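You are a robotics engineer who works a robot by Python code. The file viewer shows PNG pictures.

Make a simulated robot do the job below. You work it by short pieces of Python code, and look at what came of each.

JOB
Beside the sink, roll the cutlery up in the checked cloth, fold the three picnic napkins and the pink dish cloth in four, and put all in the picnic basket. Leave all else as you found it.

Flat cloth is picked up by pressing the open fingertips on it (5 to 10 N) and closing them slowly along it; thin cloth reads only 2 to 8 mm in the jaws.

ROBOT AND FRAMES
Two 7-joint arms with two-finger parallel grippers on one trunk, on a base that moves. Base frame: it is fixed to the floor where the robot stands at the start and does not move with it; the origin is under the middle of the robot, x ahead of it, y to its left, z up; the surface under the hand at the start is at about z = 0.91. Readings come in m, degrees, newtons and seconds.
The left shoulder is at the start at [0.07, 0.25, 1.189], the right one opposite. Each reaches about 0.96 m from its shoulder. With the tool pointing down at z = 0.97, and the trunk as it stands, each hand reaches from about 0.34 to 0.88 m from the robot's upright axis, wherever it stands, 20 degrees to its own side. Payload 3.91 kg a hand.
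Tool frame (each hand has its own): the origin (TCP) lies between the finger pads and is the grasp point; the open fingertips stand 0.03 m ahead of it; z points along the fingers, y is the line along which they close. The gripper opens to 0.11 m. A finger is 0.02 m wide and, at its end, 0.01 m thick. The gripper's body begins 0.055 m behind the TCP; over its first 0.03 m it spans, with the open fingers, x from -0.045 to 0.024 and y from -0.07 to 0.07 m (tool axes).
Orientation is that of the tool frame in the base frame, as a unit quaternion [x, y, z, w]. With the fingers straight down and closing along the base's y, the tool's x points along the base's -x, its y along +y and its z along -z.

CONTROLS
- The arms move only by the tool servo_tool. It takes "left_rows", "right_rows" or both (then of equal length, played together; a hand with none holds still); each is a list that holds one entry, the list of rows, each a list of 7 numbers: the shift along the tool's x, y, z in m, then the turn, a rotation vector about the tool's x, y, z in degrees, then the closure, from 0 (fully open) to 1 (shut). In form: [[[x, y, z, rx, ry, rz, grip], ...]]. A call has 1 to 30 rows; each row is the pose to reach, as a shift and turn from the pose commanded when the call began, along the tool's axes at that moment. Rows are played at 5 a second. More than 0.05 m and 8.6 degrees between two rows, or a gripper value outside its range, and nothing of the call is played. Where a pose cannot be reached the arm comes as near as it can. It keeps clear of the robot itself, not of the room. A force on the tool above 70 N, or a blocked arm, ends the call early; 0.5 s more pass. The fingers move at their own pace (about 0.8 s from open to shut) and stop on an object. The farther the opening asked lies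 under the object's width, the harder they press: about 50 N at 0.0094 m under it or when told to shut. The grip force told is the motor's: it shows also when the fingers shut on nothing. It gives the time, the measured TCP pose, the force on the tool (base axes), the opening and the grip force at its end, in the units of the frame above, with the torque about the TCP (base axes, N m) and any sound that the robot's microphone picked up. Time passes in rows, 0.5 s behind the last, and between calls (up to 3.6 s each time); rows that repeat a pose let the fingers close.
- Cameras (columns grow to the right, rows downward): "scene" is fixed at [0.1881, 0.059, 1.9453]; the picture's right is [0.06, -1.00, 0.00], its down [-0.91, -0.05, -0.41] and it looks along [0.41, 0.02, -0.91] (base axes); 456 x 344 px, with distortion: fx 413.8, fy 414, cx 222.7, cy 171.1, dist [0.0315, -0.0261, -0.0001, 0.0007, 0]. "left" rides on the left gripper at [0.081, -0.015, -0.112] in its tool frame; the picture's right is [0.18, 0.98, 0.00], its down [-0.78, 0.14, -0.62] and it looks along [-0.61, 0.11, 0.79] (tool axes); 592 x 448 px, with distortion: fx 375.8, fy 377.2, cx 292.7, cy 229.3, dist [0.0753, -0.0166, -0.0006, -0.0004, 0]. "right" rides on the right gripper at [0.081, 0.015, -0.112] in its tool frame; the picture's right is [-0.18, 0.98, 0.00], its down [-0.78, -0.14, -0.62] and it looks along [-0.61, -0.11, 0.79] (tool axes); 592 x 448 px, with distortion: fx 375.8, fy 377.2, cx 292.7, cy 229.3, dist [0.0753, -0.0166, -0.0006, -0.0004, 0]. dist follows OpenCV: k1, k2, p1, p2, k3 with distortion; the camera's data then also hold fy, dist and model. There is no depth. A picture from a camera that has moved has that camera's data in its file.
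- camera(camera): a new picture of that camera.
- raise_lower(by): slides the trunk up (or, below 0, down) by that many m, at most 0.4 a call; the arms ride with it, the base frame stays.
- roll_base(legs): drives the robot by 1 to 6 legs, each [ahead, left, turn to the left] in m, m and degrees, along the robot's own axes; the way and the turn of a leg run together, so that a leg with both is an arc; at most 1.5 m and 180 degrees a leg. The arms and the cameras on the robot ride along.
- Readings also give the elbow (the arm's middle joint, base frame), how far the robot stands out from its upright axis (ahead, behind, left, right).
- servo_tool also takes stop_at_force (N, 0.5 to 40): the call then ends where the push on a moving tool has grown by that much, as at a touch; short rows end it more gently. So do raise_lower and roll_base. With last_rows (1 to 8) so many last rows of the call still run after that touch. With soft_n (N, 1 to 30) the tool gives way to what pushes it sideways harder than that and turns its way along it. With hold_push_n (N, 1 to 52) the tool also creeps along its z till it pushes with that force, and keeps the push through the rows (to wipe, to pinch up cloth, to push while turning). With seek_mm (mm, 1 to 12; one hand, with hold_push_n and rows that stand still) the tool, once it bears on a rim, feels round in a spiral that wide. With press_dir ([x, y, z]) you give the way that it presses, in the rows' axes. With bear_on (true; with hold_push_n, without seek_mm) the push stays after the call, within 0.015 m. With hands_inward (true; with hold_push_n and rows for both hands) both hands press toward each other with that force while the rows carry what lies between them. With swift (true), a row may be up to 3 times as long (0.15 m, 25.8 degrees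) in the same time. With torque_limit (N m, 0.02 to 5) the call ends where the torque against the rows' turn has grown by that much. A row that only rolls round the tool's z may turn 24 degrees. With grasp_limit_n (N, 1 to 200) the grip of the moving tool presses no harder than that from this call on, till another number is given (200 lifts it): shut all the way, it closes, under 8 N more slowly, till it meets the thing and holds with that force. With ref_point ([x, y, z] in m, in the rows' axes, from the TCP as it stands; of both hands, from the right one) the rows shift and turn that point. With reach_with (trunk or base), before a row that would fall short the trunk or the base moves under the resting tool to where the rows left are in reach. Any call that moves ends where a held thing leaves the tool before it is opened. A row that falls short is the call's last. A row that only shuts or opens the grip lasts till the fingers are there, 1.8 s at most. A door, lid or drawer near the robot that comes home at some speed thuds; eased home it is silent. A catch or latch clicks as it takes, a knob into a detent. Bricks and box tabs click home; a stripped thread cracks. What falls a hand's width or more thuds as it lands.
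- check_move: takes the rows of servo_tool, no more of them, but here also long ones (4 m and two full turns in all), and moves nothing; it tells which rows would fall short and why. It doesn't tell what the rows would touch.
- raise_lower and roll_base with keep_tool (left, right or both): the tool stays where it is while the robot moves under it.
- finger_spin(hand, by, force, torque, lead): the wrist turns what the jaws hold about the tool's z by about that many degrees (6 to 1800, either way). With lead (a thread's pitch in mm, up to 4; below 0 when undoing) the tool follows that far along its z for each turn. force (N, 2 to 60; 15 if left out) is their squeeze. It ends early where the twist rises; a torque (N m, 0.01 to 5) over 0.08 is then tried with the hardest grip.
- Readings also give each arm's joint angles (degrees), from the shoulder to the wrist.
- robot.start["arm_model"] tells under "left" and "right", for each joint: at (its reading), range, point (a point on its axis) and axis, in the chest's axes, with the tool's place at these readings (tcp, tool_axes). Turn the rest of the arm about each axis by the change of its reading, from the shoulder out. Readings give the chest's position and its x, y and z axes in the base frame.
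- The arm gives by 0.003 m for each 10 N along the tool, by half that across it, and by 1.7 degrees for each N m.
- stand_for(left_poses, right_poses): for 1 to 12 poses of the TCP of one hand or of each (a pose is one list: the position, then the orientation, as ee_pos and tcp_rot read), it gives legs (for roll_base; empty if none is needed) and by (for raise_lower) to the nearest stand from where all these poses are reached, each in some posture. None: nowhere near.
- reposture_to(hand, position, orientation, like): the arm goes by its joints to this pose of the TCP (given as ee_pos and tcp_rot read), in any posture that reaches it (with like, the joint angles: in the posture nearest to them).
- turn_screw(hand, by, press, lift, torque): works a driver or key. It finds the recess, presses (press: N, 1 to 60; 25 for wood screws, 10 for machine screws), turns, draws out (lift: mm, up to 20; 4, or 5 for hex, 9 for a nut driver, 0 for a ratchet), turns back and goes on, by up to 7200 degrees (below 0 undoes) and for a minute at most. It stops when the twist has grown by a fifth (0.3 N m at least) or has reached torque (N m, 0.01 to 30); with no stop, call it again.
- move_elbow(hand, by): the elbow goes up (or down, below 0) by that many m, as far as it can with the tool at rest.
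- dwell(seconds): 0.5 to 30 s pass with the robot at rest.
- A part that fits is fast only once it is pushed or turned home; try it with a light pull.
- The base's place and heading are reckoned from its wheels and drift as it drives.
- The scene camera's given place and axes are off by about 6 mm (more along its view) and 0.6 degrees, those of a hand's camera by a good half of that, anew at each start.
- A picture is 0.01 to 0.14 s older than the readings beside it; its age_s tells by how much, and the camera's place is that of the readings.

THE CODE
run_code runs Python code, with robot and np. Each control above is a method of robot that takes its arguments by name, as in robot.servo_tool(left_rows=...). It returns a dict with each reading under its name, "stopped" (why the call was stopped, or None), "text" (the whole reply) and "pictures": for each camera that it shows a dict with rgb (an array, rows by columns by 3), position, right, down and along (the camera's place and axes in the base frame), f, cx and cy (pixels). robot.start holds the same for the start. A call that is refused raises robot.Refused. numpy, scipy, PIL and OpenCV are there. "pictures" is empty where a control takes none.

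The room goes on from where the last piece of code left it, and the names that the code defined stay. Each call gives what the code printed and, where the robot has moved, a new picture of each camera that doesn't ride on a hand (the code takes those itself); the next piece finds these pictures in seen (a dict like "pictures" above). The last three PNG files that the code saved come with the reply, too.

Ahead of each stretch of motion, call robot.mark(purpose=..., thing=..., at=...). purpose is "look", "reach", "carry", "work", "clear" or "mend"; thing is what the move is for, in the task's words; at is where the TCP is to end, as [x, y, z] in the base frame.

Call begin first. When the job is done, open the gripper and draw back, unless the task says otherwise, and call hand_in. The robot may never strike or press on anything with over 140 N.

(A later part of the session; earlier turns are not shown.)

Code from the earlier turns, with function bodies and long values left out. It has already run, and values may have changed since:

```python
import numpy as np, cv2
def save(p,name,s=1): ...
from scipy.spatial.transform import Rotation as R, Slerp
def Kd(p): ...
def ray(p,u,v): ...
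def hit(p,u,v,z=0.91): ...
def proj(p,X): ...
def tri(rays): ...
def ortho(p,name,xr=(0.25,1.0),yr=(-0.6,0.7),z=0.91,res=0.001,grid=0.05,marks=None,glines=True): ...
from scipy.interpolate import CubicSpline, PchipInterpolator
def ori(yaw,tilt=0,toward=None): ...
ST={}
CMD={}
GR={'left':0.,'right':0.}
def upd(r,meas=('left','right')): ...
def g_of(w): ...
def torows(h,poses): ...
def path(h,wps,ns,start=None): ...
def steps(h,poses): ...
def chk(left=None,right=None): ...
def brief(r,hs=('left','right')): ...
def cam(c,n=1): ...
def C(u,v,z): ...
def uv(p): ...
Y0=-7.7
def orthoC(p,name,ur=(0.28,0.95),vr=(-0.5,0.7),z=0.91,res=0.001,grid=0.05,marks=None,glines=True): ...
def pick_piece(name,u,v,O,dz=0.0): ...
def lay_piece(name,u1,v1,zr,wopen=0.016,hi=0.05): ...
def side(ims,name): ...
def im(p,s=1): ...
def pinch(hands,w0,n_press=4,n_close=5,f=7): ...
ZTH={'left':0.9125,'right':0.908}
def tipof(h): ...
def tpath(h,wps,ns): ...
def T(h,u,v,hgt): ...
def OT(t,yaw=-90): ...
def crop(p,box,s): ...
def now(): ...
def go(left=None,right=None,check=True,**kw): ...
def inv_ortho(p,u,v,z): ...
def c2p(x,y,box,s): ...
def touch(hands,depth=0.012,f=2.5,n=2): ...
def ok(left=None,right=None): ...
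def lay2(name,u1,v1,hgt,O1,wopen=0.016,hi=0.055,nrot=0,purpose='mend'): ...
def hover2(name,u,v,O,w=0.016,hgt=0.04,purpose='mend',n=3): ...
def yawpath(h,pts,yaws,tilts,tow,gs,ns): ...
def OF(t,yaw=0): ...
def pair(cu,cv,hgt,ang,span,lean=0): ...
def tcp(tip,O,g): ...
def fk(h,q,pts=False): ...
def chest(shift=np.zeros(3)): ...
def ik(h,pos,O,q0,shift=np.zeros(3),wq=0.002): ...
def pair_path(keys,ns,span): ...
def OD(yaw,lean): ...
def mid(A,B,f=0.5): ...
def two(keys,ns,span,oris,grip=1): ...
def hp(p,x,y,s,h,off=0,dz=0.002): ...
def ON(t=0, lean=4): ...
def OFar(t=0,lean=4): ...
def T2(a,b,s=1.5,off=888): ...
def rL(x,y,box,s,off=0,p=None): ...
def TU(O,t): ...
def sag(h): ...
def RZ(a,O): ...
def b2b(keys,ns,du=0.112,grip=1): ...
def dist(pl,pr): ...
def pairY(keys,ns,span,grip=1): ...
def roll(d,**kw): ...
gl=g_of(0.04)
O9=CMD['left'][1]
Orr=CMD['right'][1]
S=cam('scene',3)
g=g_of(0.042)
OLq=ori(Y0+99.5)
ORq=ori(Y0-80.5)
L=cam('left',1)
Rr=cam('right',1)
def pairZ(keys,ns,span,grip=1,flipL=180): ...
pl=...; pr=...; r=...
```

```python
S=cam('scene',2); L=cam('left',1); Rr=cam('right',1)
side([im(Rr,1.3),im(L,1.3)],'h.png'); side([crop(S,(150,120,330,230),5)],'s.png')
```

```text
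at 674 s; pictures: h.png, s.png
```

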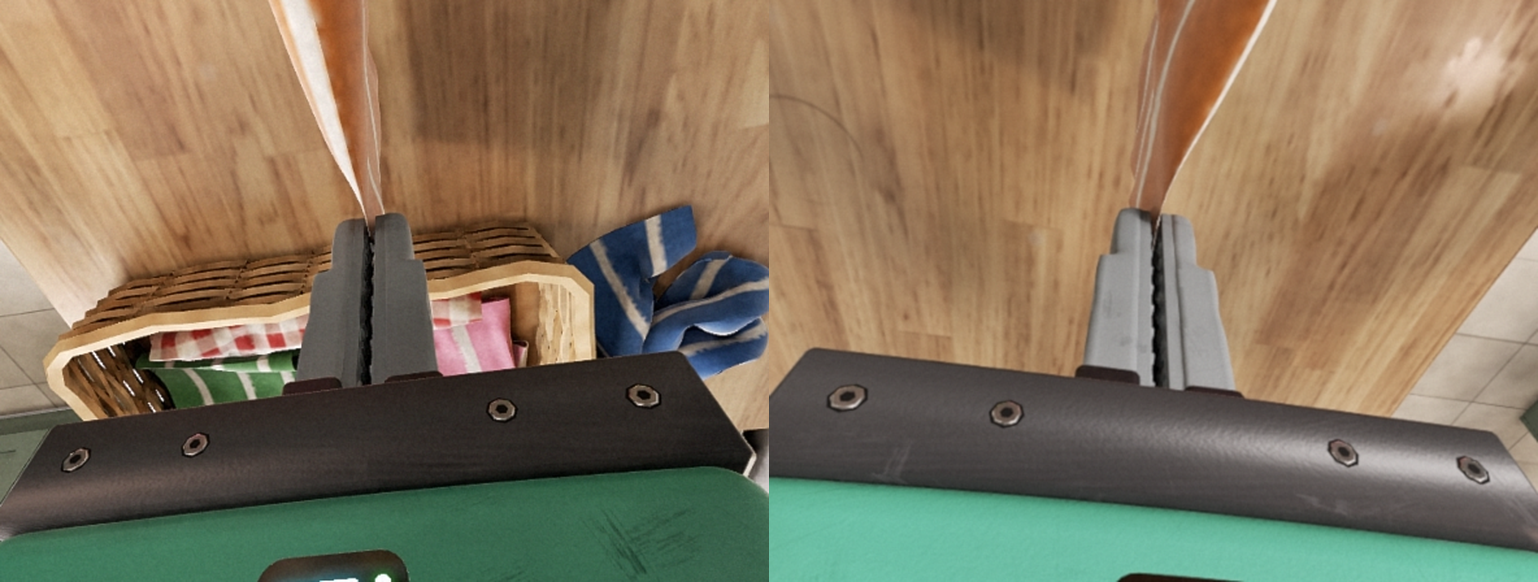

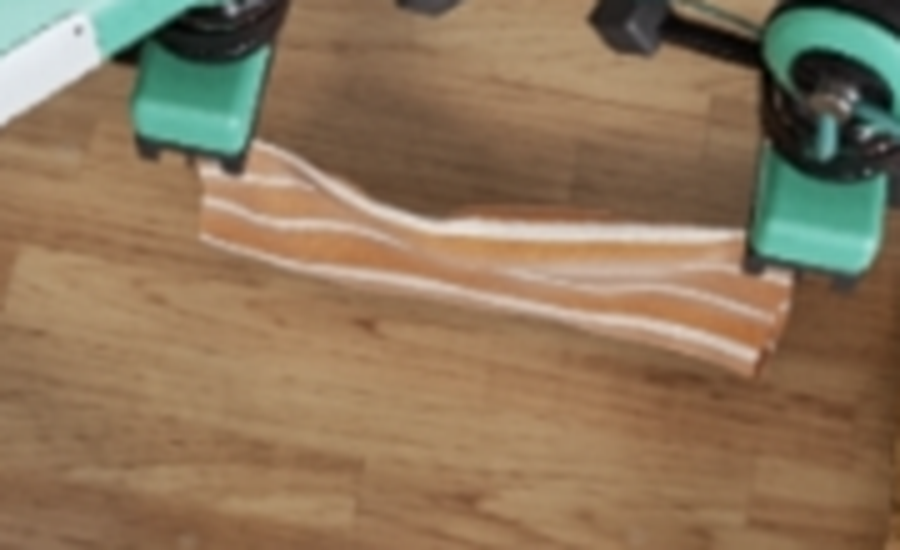

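```python
robot.mark(purpose='work',thing='orange napkin',at=list(T('left',0.432,0.232,0.04)))
pl,pr=pairZ([(0.60,0.105,0.17,-90,0),(0.57,0.105,0.125,-90,3),(0.51,0.105,0.065,-90,10),(0.46,0.105,0.025,-90,15),(0.432,0.105,0.012,-90,18)],[2,3,2,2],0.256)
g=g_of(0.02)
pl2,pr2=pairZ([(0.432,0.105,0.012,-90,18),(0.426,0.105,0.013,-90,18),(0.41,0.105,0.04,-90,10),(0.44,0.105,0.07,-90,0)],[2,2,2],0.256,grip=g)
o,t=ok(pl+pl2,pr+pr2); print(o,t)
r=go(left=pl+pl2,right=pr+pr2)
S=cam('scene',3); L=cam('left',1); Rr=cam('right',1)
orthoC(L,'o1.png',ur=(0.36,0.62),vr=(0.08,0.30),res=0.0003,z=0.9135)
orthoC(Rr,'o2.png',ur=(0.36,0.62),vr=(-0.09,0.13),res=0.0003,z=0.909)
orthoC(S,'o.png',ur=(0.32,0.72),vr=(-0.1,0.35),res=0.0005)
```

```text
True every row is in reach
t 678.7 stopped None {}
  left [0.468  0.171  1.0109] F [0.1, -1.3, -0.1] w 0.0198 gf 0.0 q [110.7, 69.0, -111.4, 128.0, 94.4, -84.1, 147.6]
  right [ 0.4332 -0.0823  1.0056] F [0.7, 0.5, 0.0] w 0.0198 gf 0.0 q [89.5, 11.0, -88.5, 108.4, -90.2, 91.5, 7.0]
  extra {"left joints allow a turn about the tool's z of": [320.0, -20.0], "right joints allow a turn about the tool's z of": [160.0, -170.0]}
at 679 s; pictures: scene, o1.png, o2.png, o.png
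```

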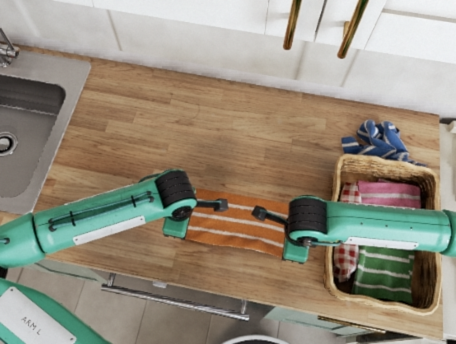

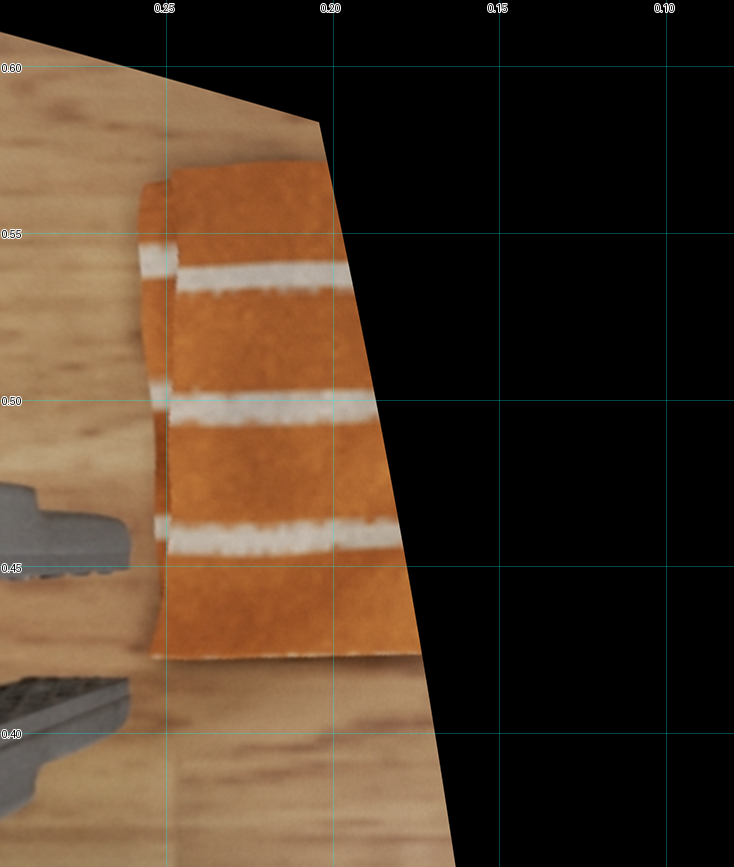

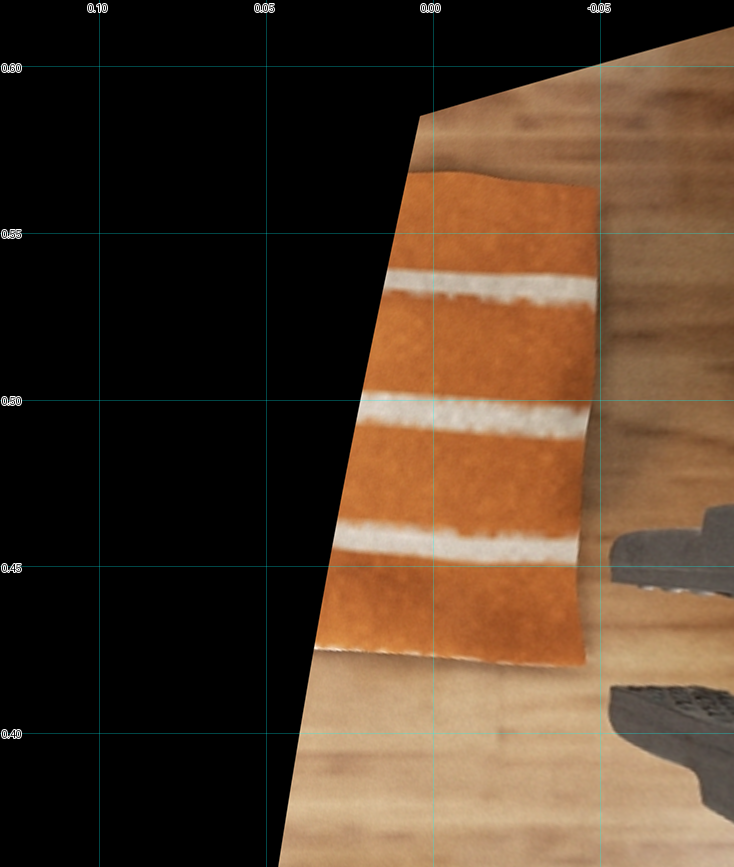

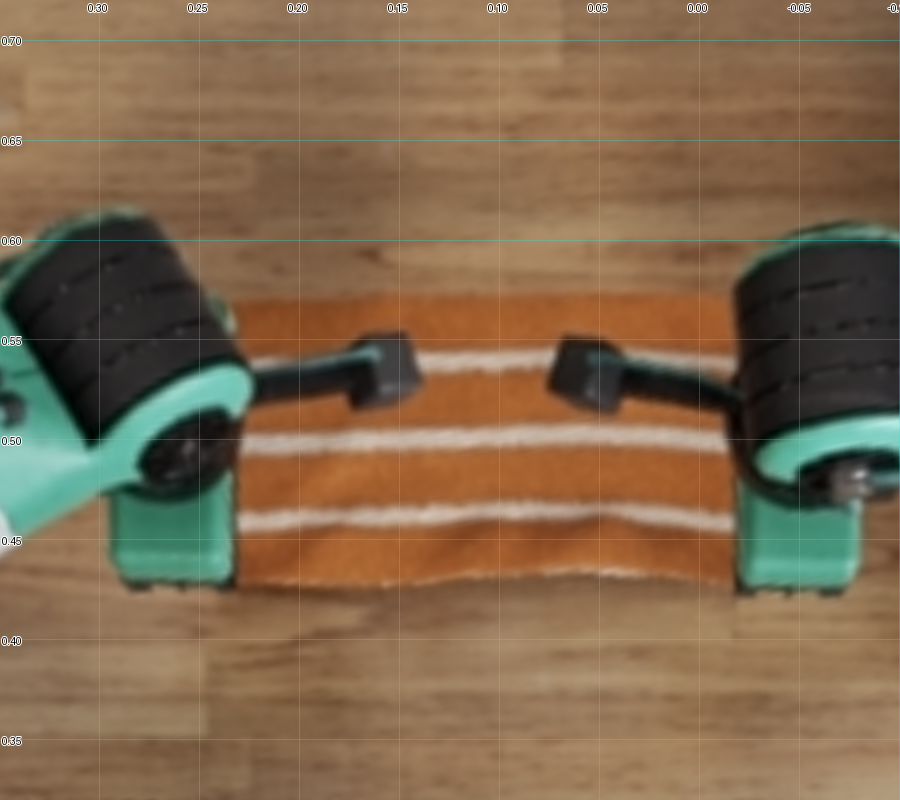

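```python
import inspect
print(now())
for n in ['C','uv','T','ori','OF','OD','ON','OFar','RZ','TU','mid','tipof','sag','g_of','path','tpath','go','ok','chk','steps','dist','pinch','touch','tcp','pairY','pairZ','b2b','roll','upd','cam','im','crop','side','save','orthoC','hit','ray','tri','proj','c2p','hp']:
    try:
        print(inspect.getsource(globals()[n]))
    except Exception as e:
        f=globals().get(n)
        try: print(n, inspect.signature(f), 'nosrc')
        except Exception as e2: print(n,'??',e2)
```

```text
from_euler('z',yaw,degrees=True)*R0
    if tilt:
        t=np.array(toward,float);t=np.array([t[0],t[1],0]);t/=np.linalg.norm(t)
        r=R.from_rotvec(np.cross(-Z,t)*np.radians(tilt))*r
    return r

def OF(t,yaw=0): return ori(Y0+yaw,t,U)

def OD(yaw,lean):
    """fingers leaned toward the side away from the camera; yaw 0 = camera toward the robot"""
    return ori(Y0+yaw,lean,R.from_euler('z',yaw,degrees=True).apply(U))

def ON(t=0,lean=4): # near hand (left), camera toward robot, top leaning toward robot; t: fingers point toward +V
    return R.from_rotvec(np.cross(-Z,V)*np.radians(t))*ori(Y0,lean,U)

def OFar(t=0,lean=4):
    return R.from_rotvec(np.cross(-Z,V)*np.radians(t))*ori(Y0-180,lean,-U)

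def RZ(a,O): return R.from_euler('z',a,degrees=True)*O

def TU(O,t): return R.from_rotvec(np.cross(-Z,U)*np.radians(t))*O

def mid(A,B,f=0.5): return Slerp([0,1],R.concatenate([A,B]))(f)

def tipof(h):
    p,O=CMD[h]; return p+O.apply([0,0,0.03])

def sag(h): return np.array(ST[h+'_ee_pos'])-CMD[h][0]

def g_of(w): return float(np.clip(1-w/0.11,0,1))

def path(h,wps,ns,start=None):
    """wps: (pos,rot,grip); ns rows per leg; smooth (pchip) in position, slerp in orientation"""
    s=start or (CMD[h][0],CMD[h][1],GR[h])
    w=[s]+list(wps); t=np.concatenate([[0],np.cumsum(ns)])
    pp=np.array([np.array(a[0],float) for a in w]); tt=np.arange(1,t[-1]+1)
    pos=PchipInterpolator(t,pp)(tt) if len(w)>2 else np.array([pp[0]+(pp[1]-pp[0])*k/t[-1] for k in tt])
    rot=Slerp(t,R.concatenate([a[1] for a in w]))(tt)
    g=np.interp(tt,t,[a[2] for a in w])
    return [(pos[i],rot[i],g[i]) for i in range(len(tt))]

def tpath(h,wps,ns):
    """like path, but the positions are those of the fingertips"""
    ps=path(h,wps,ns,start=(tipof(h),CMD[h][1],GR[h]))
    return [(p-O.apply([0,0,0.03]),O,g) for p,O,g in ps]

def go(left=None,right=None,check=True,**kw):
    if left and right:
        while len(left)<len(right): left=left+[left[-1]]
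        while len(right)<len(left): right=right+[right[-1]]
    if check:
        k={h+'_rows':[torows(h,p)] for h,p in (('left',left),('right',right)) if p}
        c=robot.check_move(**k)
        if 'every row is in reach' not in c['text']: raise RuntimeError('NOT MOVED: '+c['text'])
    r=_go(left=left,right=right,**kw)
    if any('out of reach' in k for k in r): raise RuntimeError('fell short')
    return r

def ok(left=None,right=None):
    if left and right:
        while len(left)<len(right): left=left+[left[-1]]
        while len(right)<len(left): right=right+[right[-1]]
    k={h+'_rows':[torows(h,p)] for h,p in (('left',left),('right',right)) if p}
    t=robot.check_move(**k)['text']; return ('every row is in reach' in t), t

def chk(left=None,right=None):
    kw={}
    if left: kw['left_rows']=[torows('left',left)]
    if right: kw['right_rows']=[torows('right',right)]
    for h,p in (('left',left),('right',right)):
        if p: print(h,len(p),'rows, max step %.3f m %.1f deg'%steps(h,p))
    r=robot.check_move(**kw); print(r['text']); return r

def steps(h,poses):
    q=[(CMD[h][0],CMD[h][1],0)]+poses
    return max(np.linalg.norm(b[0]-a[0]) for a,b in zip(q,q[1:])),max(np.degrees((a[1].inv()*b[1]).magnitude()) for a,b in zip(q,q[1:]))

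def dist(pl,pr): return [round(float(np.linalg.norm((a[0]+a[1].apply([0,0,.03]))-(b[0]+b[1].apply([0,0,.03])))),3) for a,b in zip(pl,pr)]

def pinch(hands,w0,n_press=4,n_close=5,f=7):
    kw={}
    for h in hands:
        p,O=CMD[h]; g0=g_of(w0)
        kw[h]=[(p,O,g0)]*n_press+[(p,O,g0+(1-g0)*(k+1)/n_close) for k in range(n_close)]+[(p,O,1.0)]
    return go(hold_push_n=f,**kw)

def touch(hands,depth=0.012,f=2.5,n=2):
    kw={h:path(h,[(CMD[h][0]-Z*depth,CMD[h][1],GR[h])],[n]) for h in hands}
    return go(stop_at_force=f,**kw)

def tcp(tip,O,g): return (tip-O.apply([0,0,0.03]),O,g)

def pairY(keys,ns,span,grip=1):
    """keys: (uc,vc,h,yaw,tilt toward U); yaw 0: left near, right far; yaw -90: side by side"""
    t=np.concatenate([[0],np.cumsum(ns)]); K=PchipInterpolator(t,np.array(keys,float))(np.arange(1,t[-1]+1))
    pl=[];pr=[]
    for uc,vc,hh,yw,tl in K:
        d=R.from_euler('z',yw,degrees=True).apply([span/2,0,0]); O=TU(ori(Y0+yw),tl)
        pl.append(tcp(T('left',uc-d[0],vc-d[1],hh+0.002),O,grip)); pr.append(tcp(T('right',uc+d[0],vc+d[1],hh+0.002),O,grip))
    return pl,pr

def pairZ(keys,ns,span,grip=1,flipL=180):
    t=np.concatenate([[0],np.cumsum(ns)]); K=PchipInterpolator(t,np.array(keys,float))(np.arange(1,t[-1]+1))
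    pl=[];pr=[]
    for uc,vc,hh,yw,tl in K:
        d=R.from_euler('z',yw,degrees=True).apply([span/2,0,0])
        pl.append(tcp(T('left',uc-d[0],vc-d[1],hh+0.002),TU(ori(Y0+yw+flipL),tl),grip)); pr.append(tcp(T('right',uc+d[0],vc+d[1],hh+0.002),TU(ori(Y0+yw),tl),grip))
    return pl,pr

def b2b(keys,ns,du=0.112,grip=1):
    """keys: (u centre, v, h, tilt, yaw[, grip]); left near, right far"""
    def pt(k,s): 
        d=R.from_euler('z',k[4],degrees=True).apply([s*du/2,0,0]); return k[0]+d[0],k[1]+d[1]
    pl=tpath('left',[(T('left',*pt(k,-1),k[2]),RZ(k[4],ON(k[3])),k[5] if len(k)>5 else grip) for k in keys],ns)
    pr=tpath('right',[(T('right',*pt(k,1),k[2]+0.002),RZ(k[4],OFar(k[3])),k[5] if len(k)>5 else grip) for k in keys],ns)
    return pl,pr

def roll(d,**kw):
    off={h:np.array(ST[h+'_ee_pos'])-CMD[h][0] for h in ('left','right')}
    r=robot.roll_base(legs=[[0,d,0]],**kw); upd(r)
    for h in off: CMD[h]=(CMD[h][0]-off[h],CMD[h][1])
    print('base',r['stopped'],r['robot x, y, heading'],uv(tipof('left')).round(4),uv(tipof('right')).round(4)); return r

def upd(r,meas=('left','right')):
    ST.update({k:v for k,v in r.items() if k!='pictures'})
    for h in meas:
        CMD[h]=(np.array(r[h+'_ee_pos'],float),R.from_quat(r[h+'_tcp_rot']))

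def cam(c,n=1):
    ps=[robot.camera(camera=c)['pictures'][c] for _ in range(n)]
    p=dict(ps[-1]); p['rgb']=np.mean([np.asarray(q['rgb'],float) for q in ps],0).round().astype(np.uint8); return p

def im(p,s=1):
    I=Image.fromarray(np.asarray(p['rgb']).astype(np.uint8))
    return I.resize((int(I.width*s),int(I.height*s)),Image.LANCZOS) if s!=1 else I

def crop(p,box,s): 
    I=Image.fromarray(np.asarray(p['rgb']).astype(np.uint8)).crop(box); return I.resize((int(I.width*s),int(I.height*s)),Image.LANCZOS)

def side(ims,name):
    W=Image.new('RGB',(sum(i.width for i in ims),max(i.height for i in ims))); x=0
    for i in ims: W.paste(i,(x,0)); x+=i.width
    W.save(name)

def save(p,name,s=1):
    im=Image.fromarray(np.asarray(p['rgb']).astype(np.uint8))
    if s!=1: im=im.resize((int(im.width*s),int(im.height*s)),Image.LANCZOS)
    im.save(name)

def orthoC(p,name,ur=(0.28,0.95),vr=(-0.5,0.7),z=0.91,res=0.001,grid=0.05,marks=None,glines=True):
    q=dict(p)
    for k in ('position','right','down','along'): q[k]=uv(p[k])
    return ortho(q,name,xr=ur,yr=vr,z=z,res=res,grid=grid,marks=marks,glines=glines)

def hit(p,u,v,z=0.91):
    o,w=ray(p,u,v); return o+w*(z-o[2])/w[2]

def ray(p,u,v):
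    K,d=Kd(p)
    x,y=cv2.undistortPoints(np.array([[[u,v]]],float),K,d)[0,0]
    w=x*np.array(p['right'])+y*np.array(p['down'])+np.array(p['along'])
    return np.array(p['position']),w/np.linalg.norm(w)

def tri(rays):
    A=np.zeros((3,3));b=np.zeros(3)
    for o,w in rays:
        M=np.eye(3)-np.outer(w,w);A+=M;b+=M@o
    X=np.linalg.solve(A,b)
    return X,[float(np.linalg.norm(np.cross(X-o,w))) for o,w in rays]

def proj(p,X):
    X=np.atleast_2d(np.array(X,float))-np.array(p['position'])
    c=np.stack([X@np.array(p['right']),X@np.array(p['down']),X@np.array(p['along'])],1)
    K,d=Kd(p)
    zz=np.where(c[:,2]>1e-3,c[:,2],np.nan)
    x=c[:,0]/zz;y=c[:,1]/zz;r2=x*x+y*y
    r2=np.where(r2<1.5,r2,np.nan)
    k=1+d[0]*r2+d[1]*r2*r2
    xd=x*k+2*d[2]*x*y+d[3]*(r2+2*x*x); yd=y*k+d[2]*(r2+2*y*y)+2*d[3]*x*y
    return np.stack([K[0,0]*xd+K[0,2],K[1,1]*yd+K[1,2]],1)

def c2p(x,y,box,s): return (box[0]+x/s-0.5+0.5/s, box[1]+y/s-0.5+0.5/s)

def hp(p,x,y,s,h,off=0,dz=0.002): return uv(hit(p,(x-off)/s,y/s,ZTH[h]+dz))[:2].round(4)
at 679 s; pictures: none, as the robot has not moved
```

```python
print(now())
ps=cam('scene',4); pl_=cam('left',2); pr_=cam('right',2)
save(ps,'s.png',2.5)
side([im(pl_,1.3),im(pr_,1.3)],'h.png')
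orthoC(ps,'o.png',ur=(0.3,0.95),vr=(-0.45,0.45),z=0.912,res=0.0008)
for h in ('left','right'): print(h,uv(tipof(h)).round(4),GR[h],sag(h), ST[h+'_elbow'] if h+'_elbow' in ST else None)
print([k for k in ST])
```

```text
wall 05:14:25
None
left [0.44   0.233  0.9845] 0.8181818181818181 [ 0.00074861 -0.00094516 -0.0036    ] [0.2929, 0.496, 1.2411]
right [ 0.44  -0.023  0.98 ] 0.8181818181818181 [ 0.00024907 -0.00055346 -0.0044    ] [0.404, -0.4529, 1.1878]
['stopped', 'text', 't', 'left_ee_pos', 'left_tcp_rot', 'left_ft_force', 'left_torque', 'left_grip_width', 'left_grip_force', 'left_joint angles', 'left_elbow', 'right_ee_pos', 'right_tcp_rot', 'right_ft_force', 'right_torque', 'right_grip_width', 'right_grip_force', 'right_joint angles', 'right_elbow', 'trunk travel left (down, up)', 'robot x, y, heading', 'stands out', 'chest position', 'chest axes', 'arm_model', "left joints allow a turn about the tool's z of", 'stopped in row 7 (left hand)', 'left_mean force', 'right_mean force', "right joints allow a turn about the tool's z of", 'right hand out of reach, approached as far as the arm can', 'stopped in row 2 (right hand)', 'stopped in row 5 (left hand)']
at 679 s; pictures: s.png, h.png, o.png
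```

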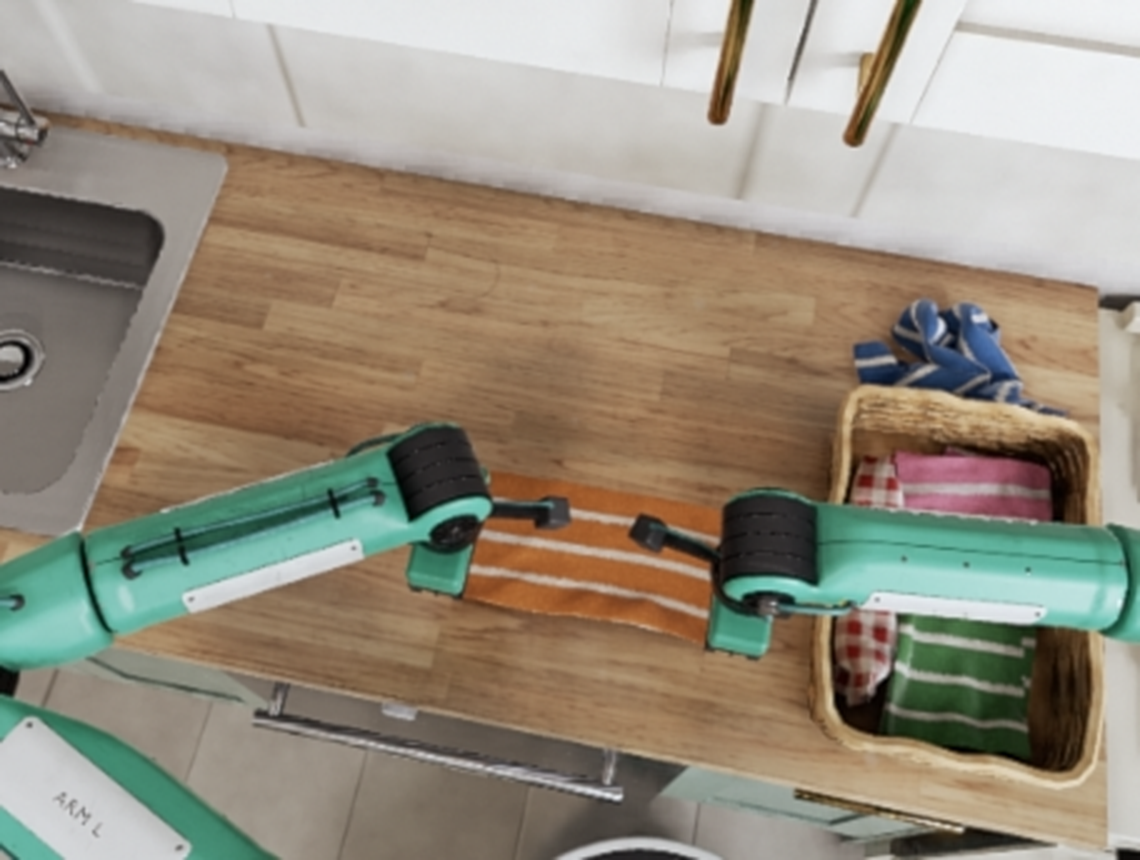

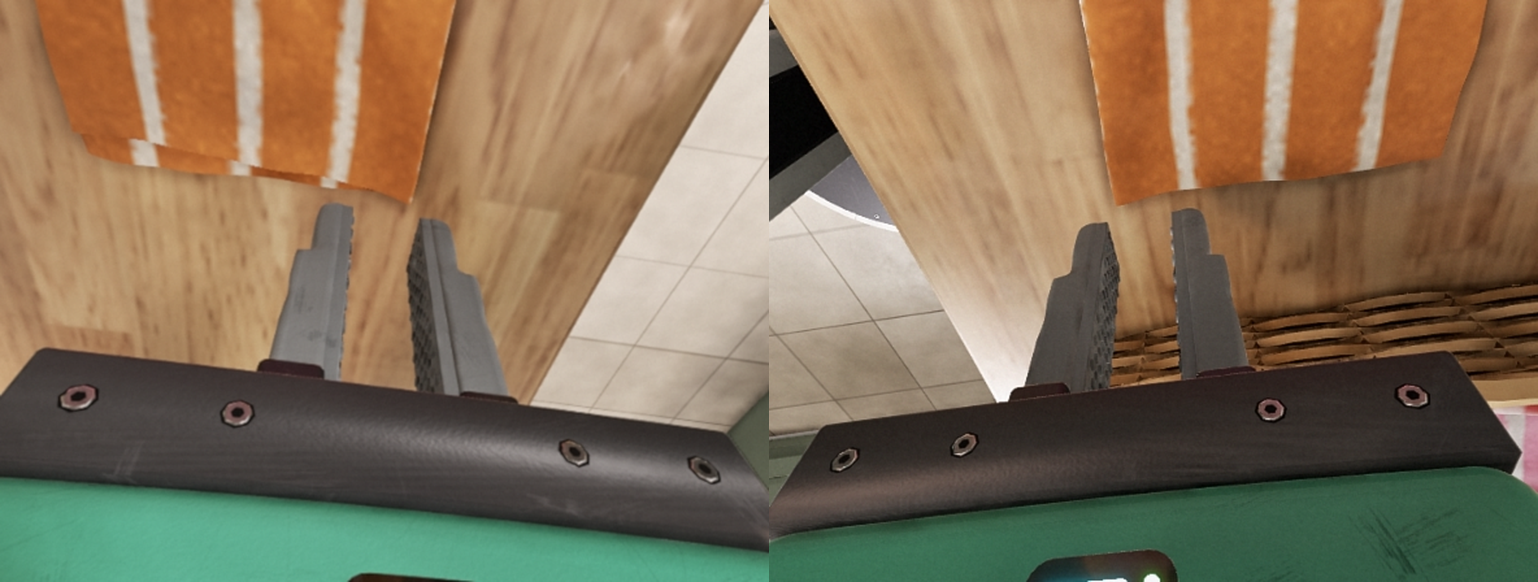

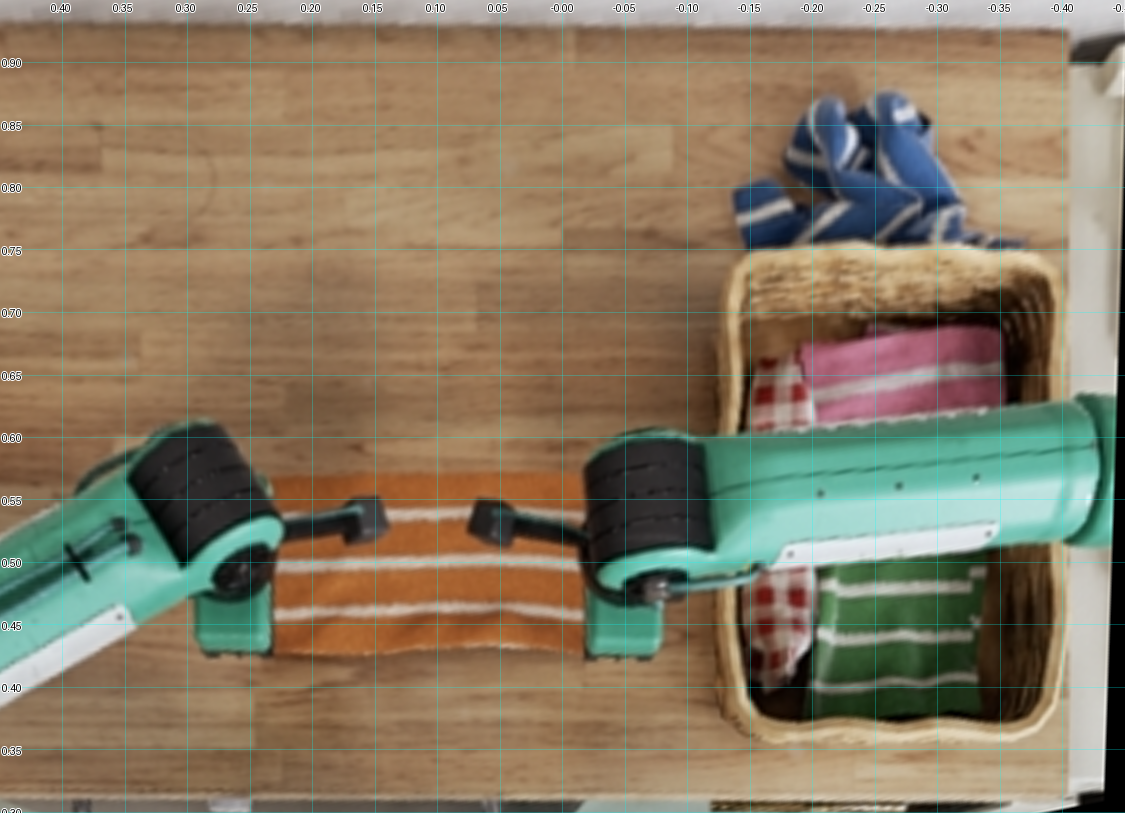

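```python
vc=0.104; w0=0.052
robot.mark(purpose='reach',thing='orange picnic napkin (second fold)',at=T('right',0.556,vc,0.03).tolist())
pl=tpath('left',[(T('left',0.432,0.235,0.07),ori(Y0+25),g_of(0.04)),(T('left',0.436,0.17,0.055),ON(0,4),g_of(0.046)),(T('left',0.443,vc,0.03),ON(0,4),g_of(0.046))],[8,4,4])
pr=tpath('right',[(T('right',0.535,0.01,0.07),ori(Y0-155),g_of(0.04)),(T('right',0.56,0.07,0.055),OFar(0,4),g_of(w0)),(T('right',0.556,vc,0.03),OFar(0,4),g_of(w0))],[8,4,4])
print(dist(pl,pr)); chk(pl,pr)
```

```text
[0.255, 0.254, 0.253, 0.252, 0.251, 0.25, 0.249, 0.247, 0.236, 0.21, 0.182, 0.159, 0.142, 0.128, 0.118, 0.113]
left 16 rows, max step 0.022 m 8.1 deg
right 16 rows, max step 0.020 m 8.1 deg
every row is in reach
at 679 s; pictures: scene
```

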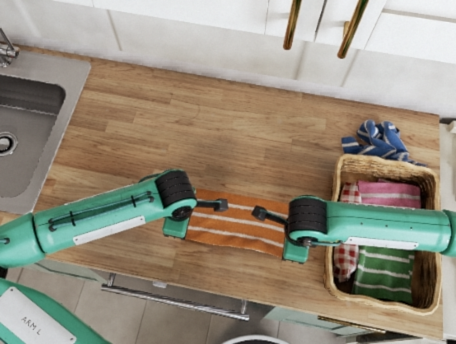

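```python
r=go(left=pl,right=pr)
a=cam('left',2); b=cam('right',2)
side([im(a,1.5),im(b,1.5)],'h.png')
orthoC(a,'ol.png',ur=(0.38,0.62),vr=(-0.08,0.30),z=ZTH['left']+0.003,res=0.0004,grid=0.02)
orthoC(b,'or.png',ur=(0.38,0.62),vr=(-0.08,0.30),z=ZTH['right']+0.003,res=0.0004,grid=0.02)
print(sag('left'),sag('right'))
```

```text
t 683.1 stopped None {}
  left [0.4507 0.0432 0.9694] F [0.3, -1.2, -0.3] w 0.0448 gf 0.0 q [103.6, 48.7, -110.8, 130.2, 85.7, -75.9, 81.4]
  right [0.5676 0.0276 0.9645] F [0.8, 0.4, -0.3] w 0.0518 gf 0.0 q [86.1, -9.6, -90.0, 66.4, -90.4, 90.1, 75.7]
  extra {"left joints allow a turn about the tool's z of": [170.0, -90.0], "right joints allow a turn about the tool's z of": [90.0, -170.0]}
[-0.0001663  -0.00078676 -0.00302692] [ 0.00060495 -0.00068554 -0.00342692]
at 683 s; pictures: scene, h.png, ol.png, or.png
```

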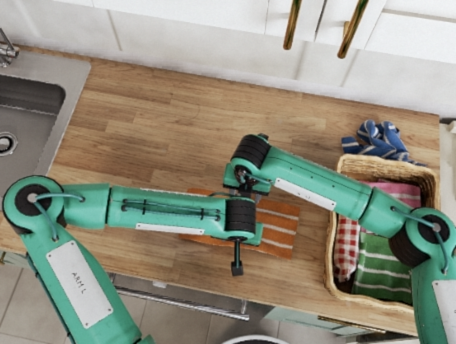

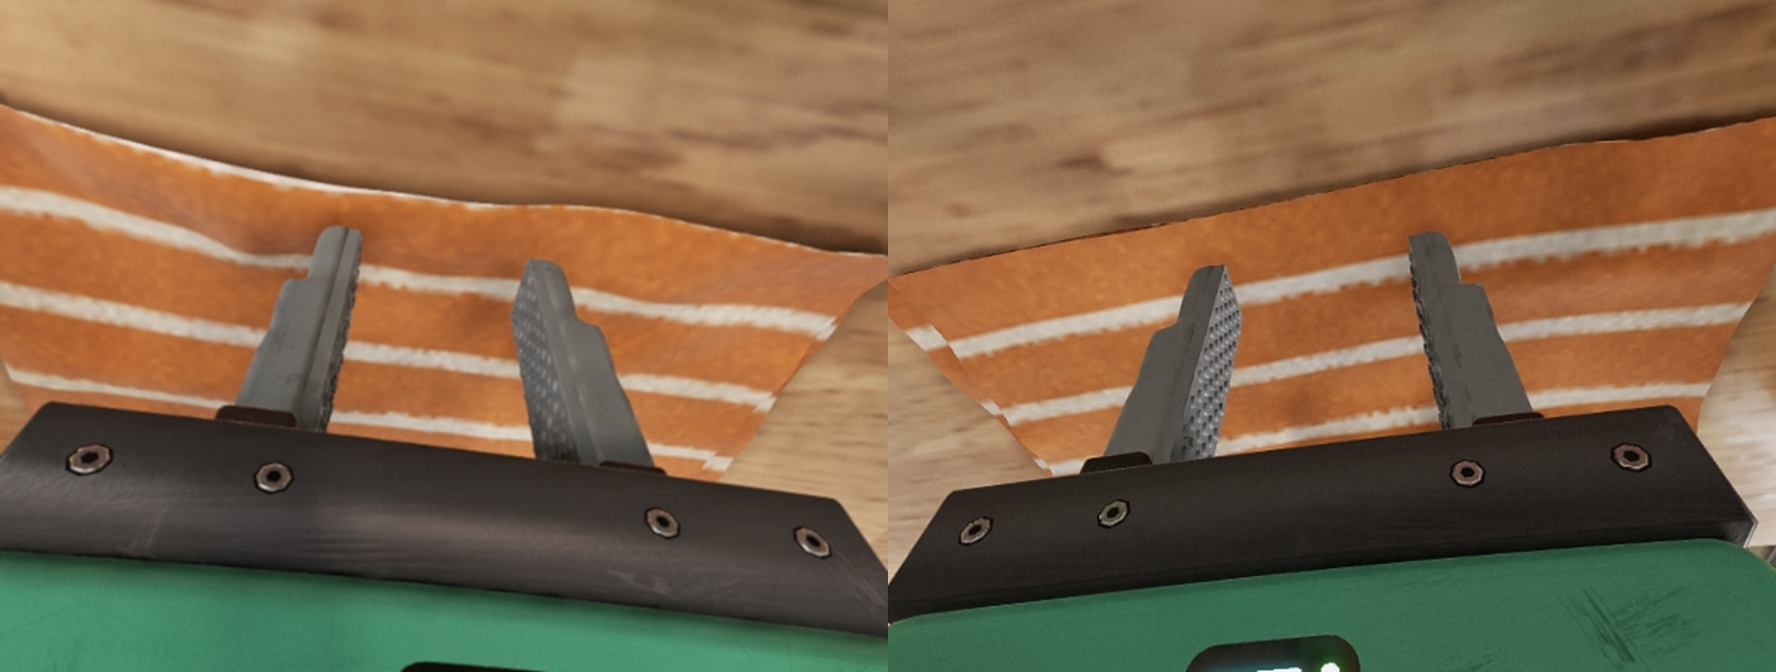

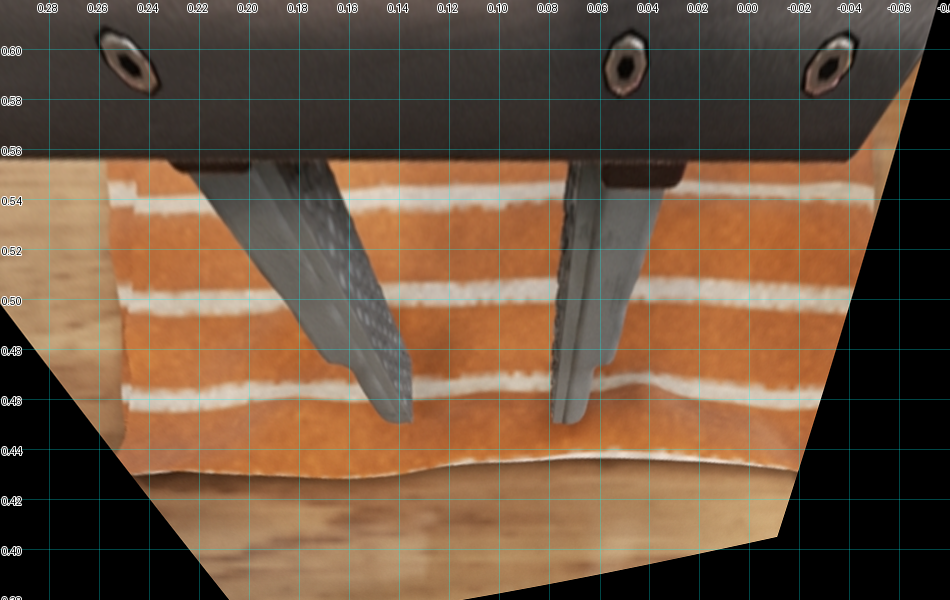

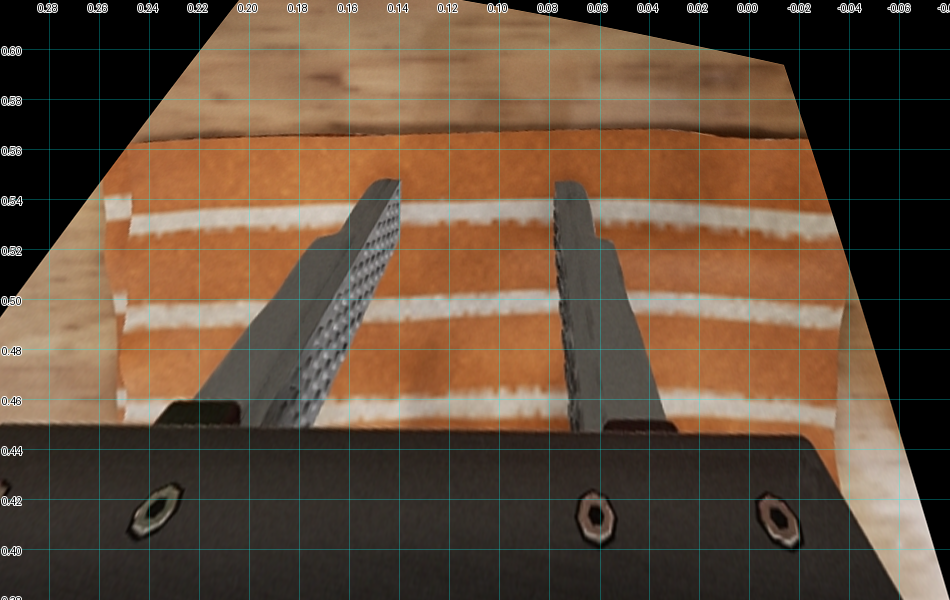

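```python
robot.mark(purpose='reach',thing='orange picnic napkin (pinch midline)',at=T('right',0.558,vc,0.03).tolist())
pl=tpath('left',[(T('left',0.446,vc,0.010),ON(0,3),g_of(0.046)),(T('left',0.446,vc,0.003),ON(0,3),g_of(0.046))],[2,2])
pr=tpath('right',[(T('right',0.559,vc,0.010),OFar(0,3),g_of(w0)),(T('right',0.559,vc,0.003),OFar(0,3),g_of(w0))],[2,2])
r=go(left=pl,right=pr)
print(r['left_ft_force'],r['right_ft_force'])
```

```text
t 684.3 stopped None {}
  left [0.4542 0.043  0.9434] F [0.2, -0.5, 2.4] w 0.0448 gf 0.0 q [100.4, 48.2, -111.9, 128.5, 83.3, -74.1, 80.8]
  right [0.5696 0.0275 0.9399] F [0.8, 0.5, 5.6] w 0.0518 gf 0.2 q [84.5, -9.7, -91.7, 66.2, -92.3, 87.7, 75.5]
  extra {"left joints allow a turn about the tool's z of": [170.0, -90.0], "right joints allow a turn about the tool's z of": [100.0, -170.0]}
[0.2, -0.5, 2.4] [0.8, 0.5, 5.6]
at 684 s; pictures: scene
```

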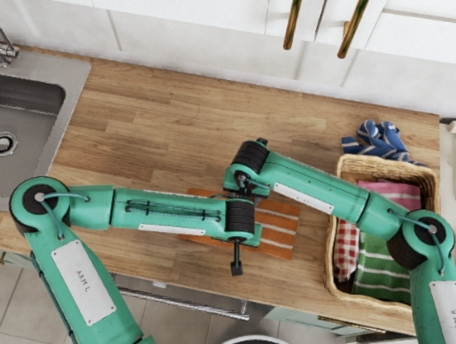

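```python
robot.mark(purpose='work',thing='orange picnic napkin (pinch midline)',at=CMD['right'][0].tolist())
kw={}
for h,w in (('left',0.046),('right',w0)):
    p,O=CMD[h]; g0=g_of(w)
    kw[h]=[(p,O,g0)]*2+[(p,O,g0+(1-g0)*(k+1)/5) for k in range(5)]+[(p,O,1.0)]
r=go(hold_push_n=8,**kw)
a=cam('left',2); b=cam('right',2)
side([im(a,1.5),im(b,1.5)],'h.png')
```

```text
t 691.8 stopped None {}
  left [0.4546 0.0432 0.9433] F [-1.0, -1.4, 7.9] w 0.0022 gf 49.5 q [100.1, 48.4, -111.7, 128.3, 83.4, -74.3, 80.3]
  right [0.57   0.0272 0.9399] F [-0.1, 0.3, 9.1] w 0.0022 gf 13.0 q [84.4, -9.7, -91.6, 65.7, -92.1, 87.7, 75.0]
  extra {'left_mean force': [-0.33, -0.87, 7.78], 'right_mean force': [0.2, 0.17, 7.95], "left joints allow a turn about the tool's z of": [170.0, -90.0], "right joints allow a turn about the tool's z of": [100.0, -170.0]}
at 692 s; pictures: scene, h.png
```

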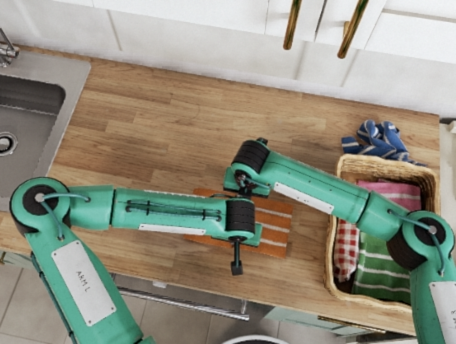

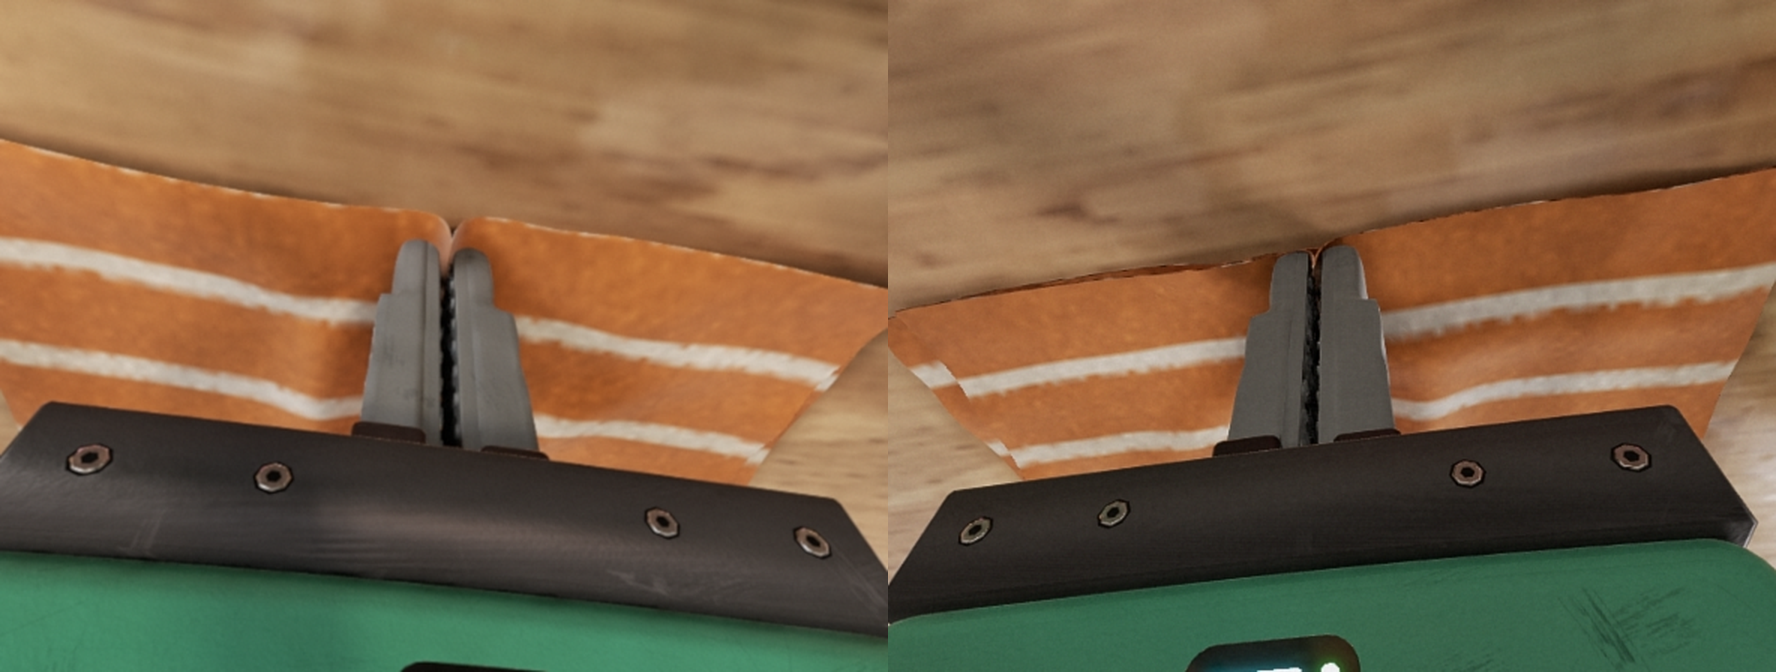

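```python
b=cam('right',6); a=cam('left',4)
side([crop(b,(230,130,350,210),7),crop(b,(0,180,120,330),4)],'c.png')
orthoC(b,'or.png',ur=(0.38,0.62),vr=(-0.08,0.30),z=ZTH['right']+0.003,res=0.0004,grid=0.02)
r=robot.camera(camera='right'); print({k:v for k,v in r.items() if 'grip' in k})
```

```text
{}
at 692 s; pictures: c.png, or.png
```

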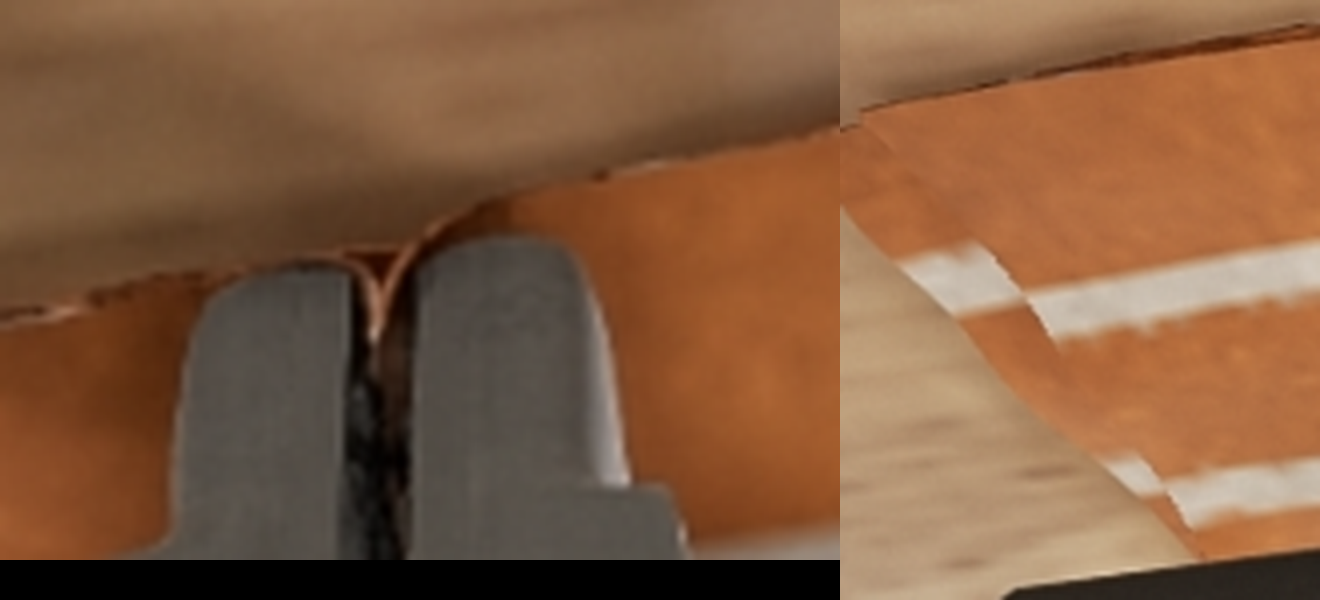

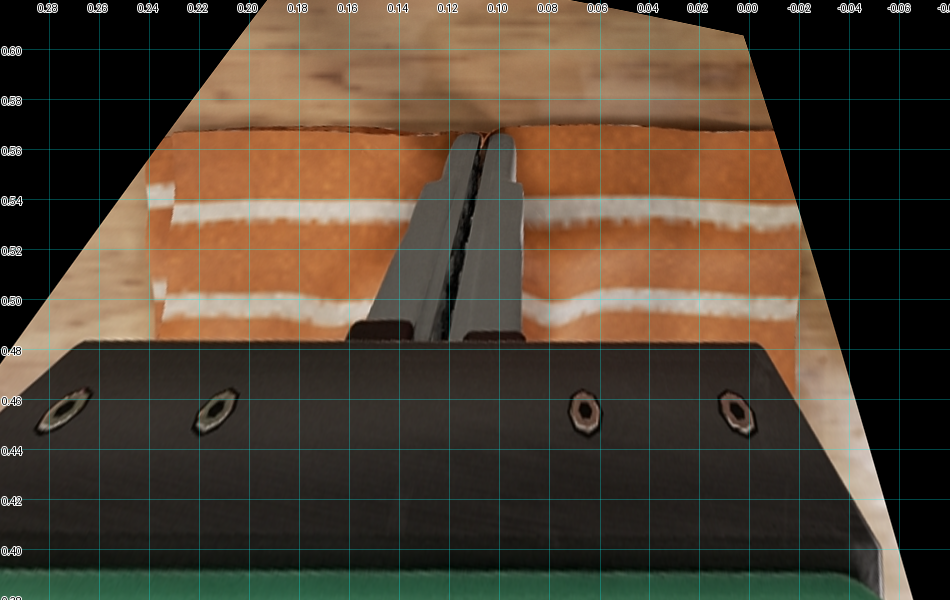

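```python
robot.mark(purpose='work',thing='orange picnic napkin (fold in four)',at=T('right',0.559,vc,0.07).tolist())
print(uv(tipof('left')),uv(tipof('right')))
pl,pr=b2b([(0.5025,vc,0.04,0,0)],[3],du=0.113)
r=go(left=pl,right=pr)
a=cam('left',2); b=cam('right',2)
side([im(a,1.5),im(b,1.5)],'h.png')
```

```text
[0.44622164 0.10364185 0.91333807] [0.55964853 0.10339828 0.90994106]
t 693.4 stopped None {}
  left [0.4541 0.0436 0.9797] F [0.1, -1.1, -0.2] w 0.0022 gf 49.9 q [103.5, 49.0, -108.8, 129.8, 87.0, -77.6, 80.5]
  right [0.5695 0.0291 0.9761] F [1.0, 0.2, -0.3] w 0.0022 gf 12.5 q [87.1, -9.8, -89.5, 66.1, -89.8, 90.7, 75.9]
  extra {"left joints allow a turn about the tool's z of": [170.0, -90.0], "right joints allow a turn about the tool's z of": [90.0, -170.0]}
at 693 s; pictures: scene, h.png
```

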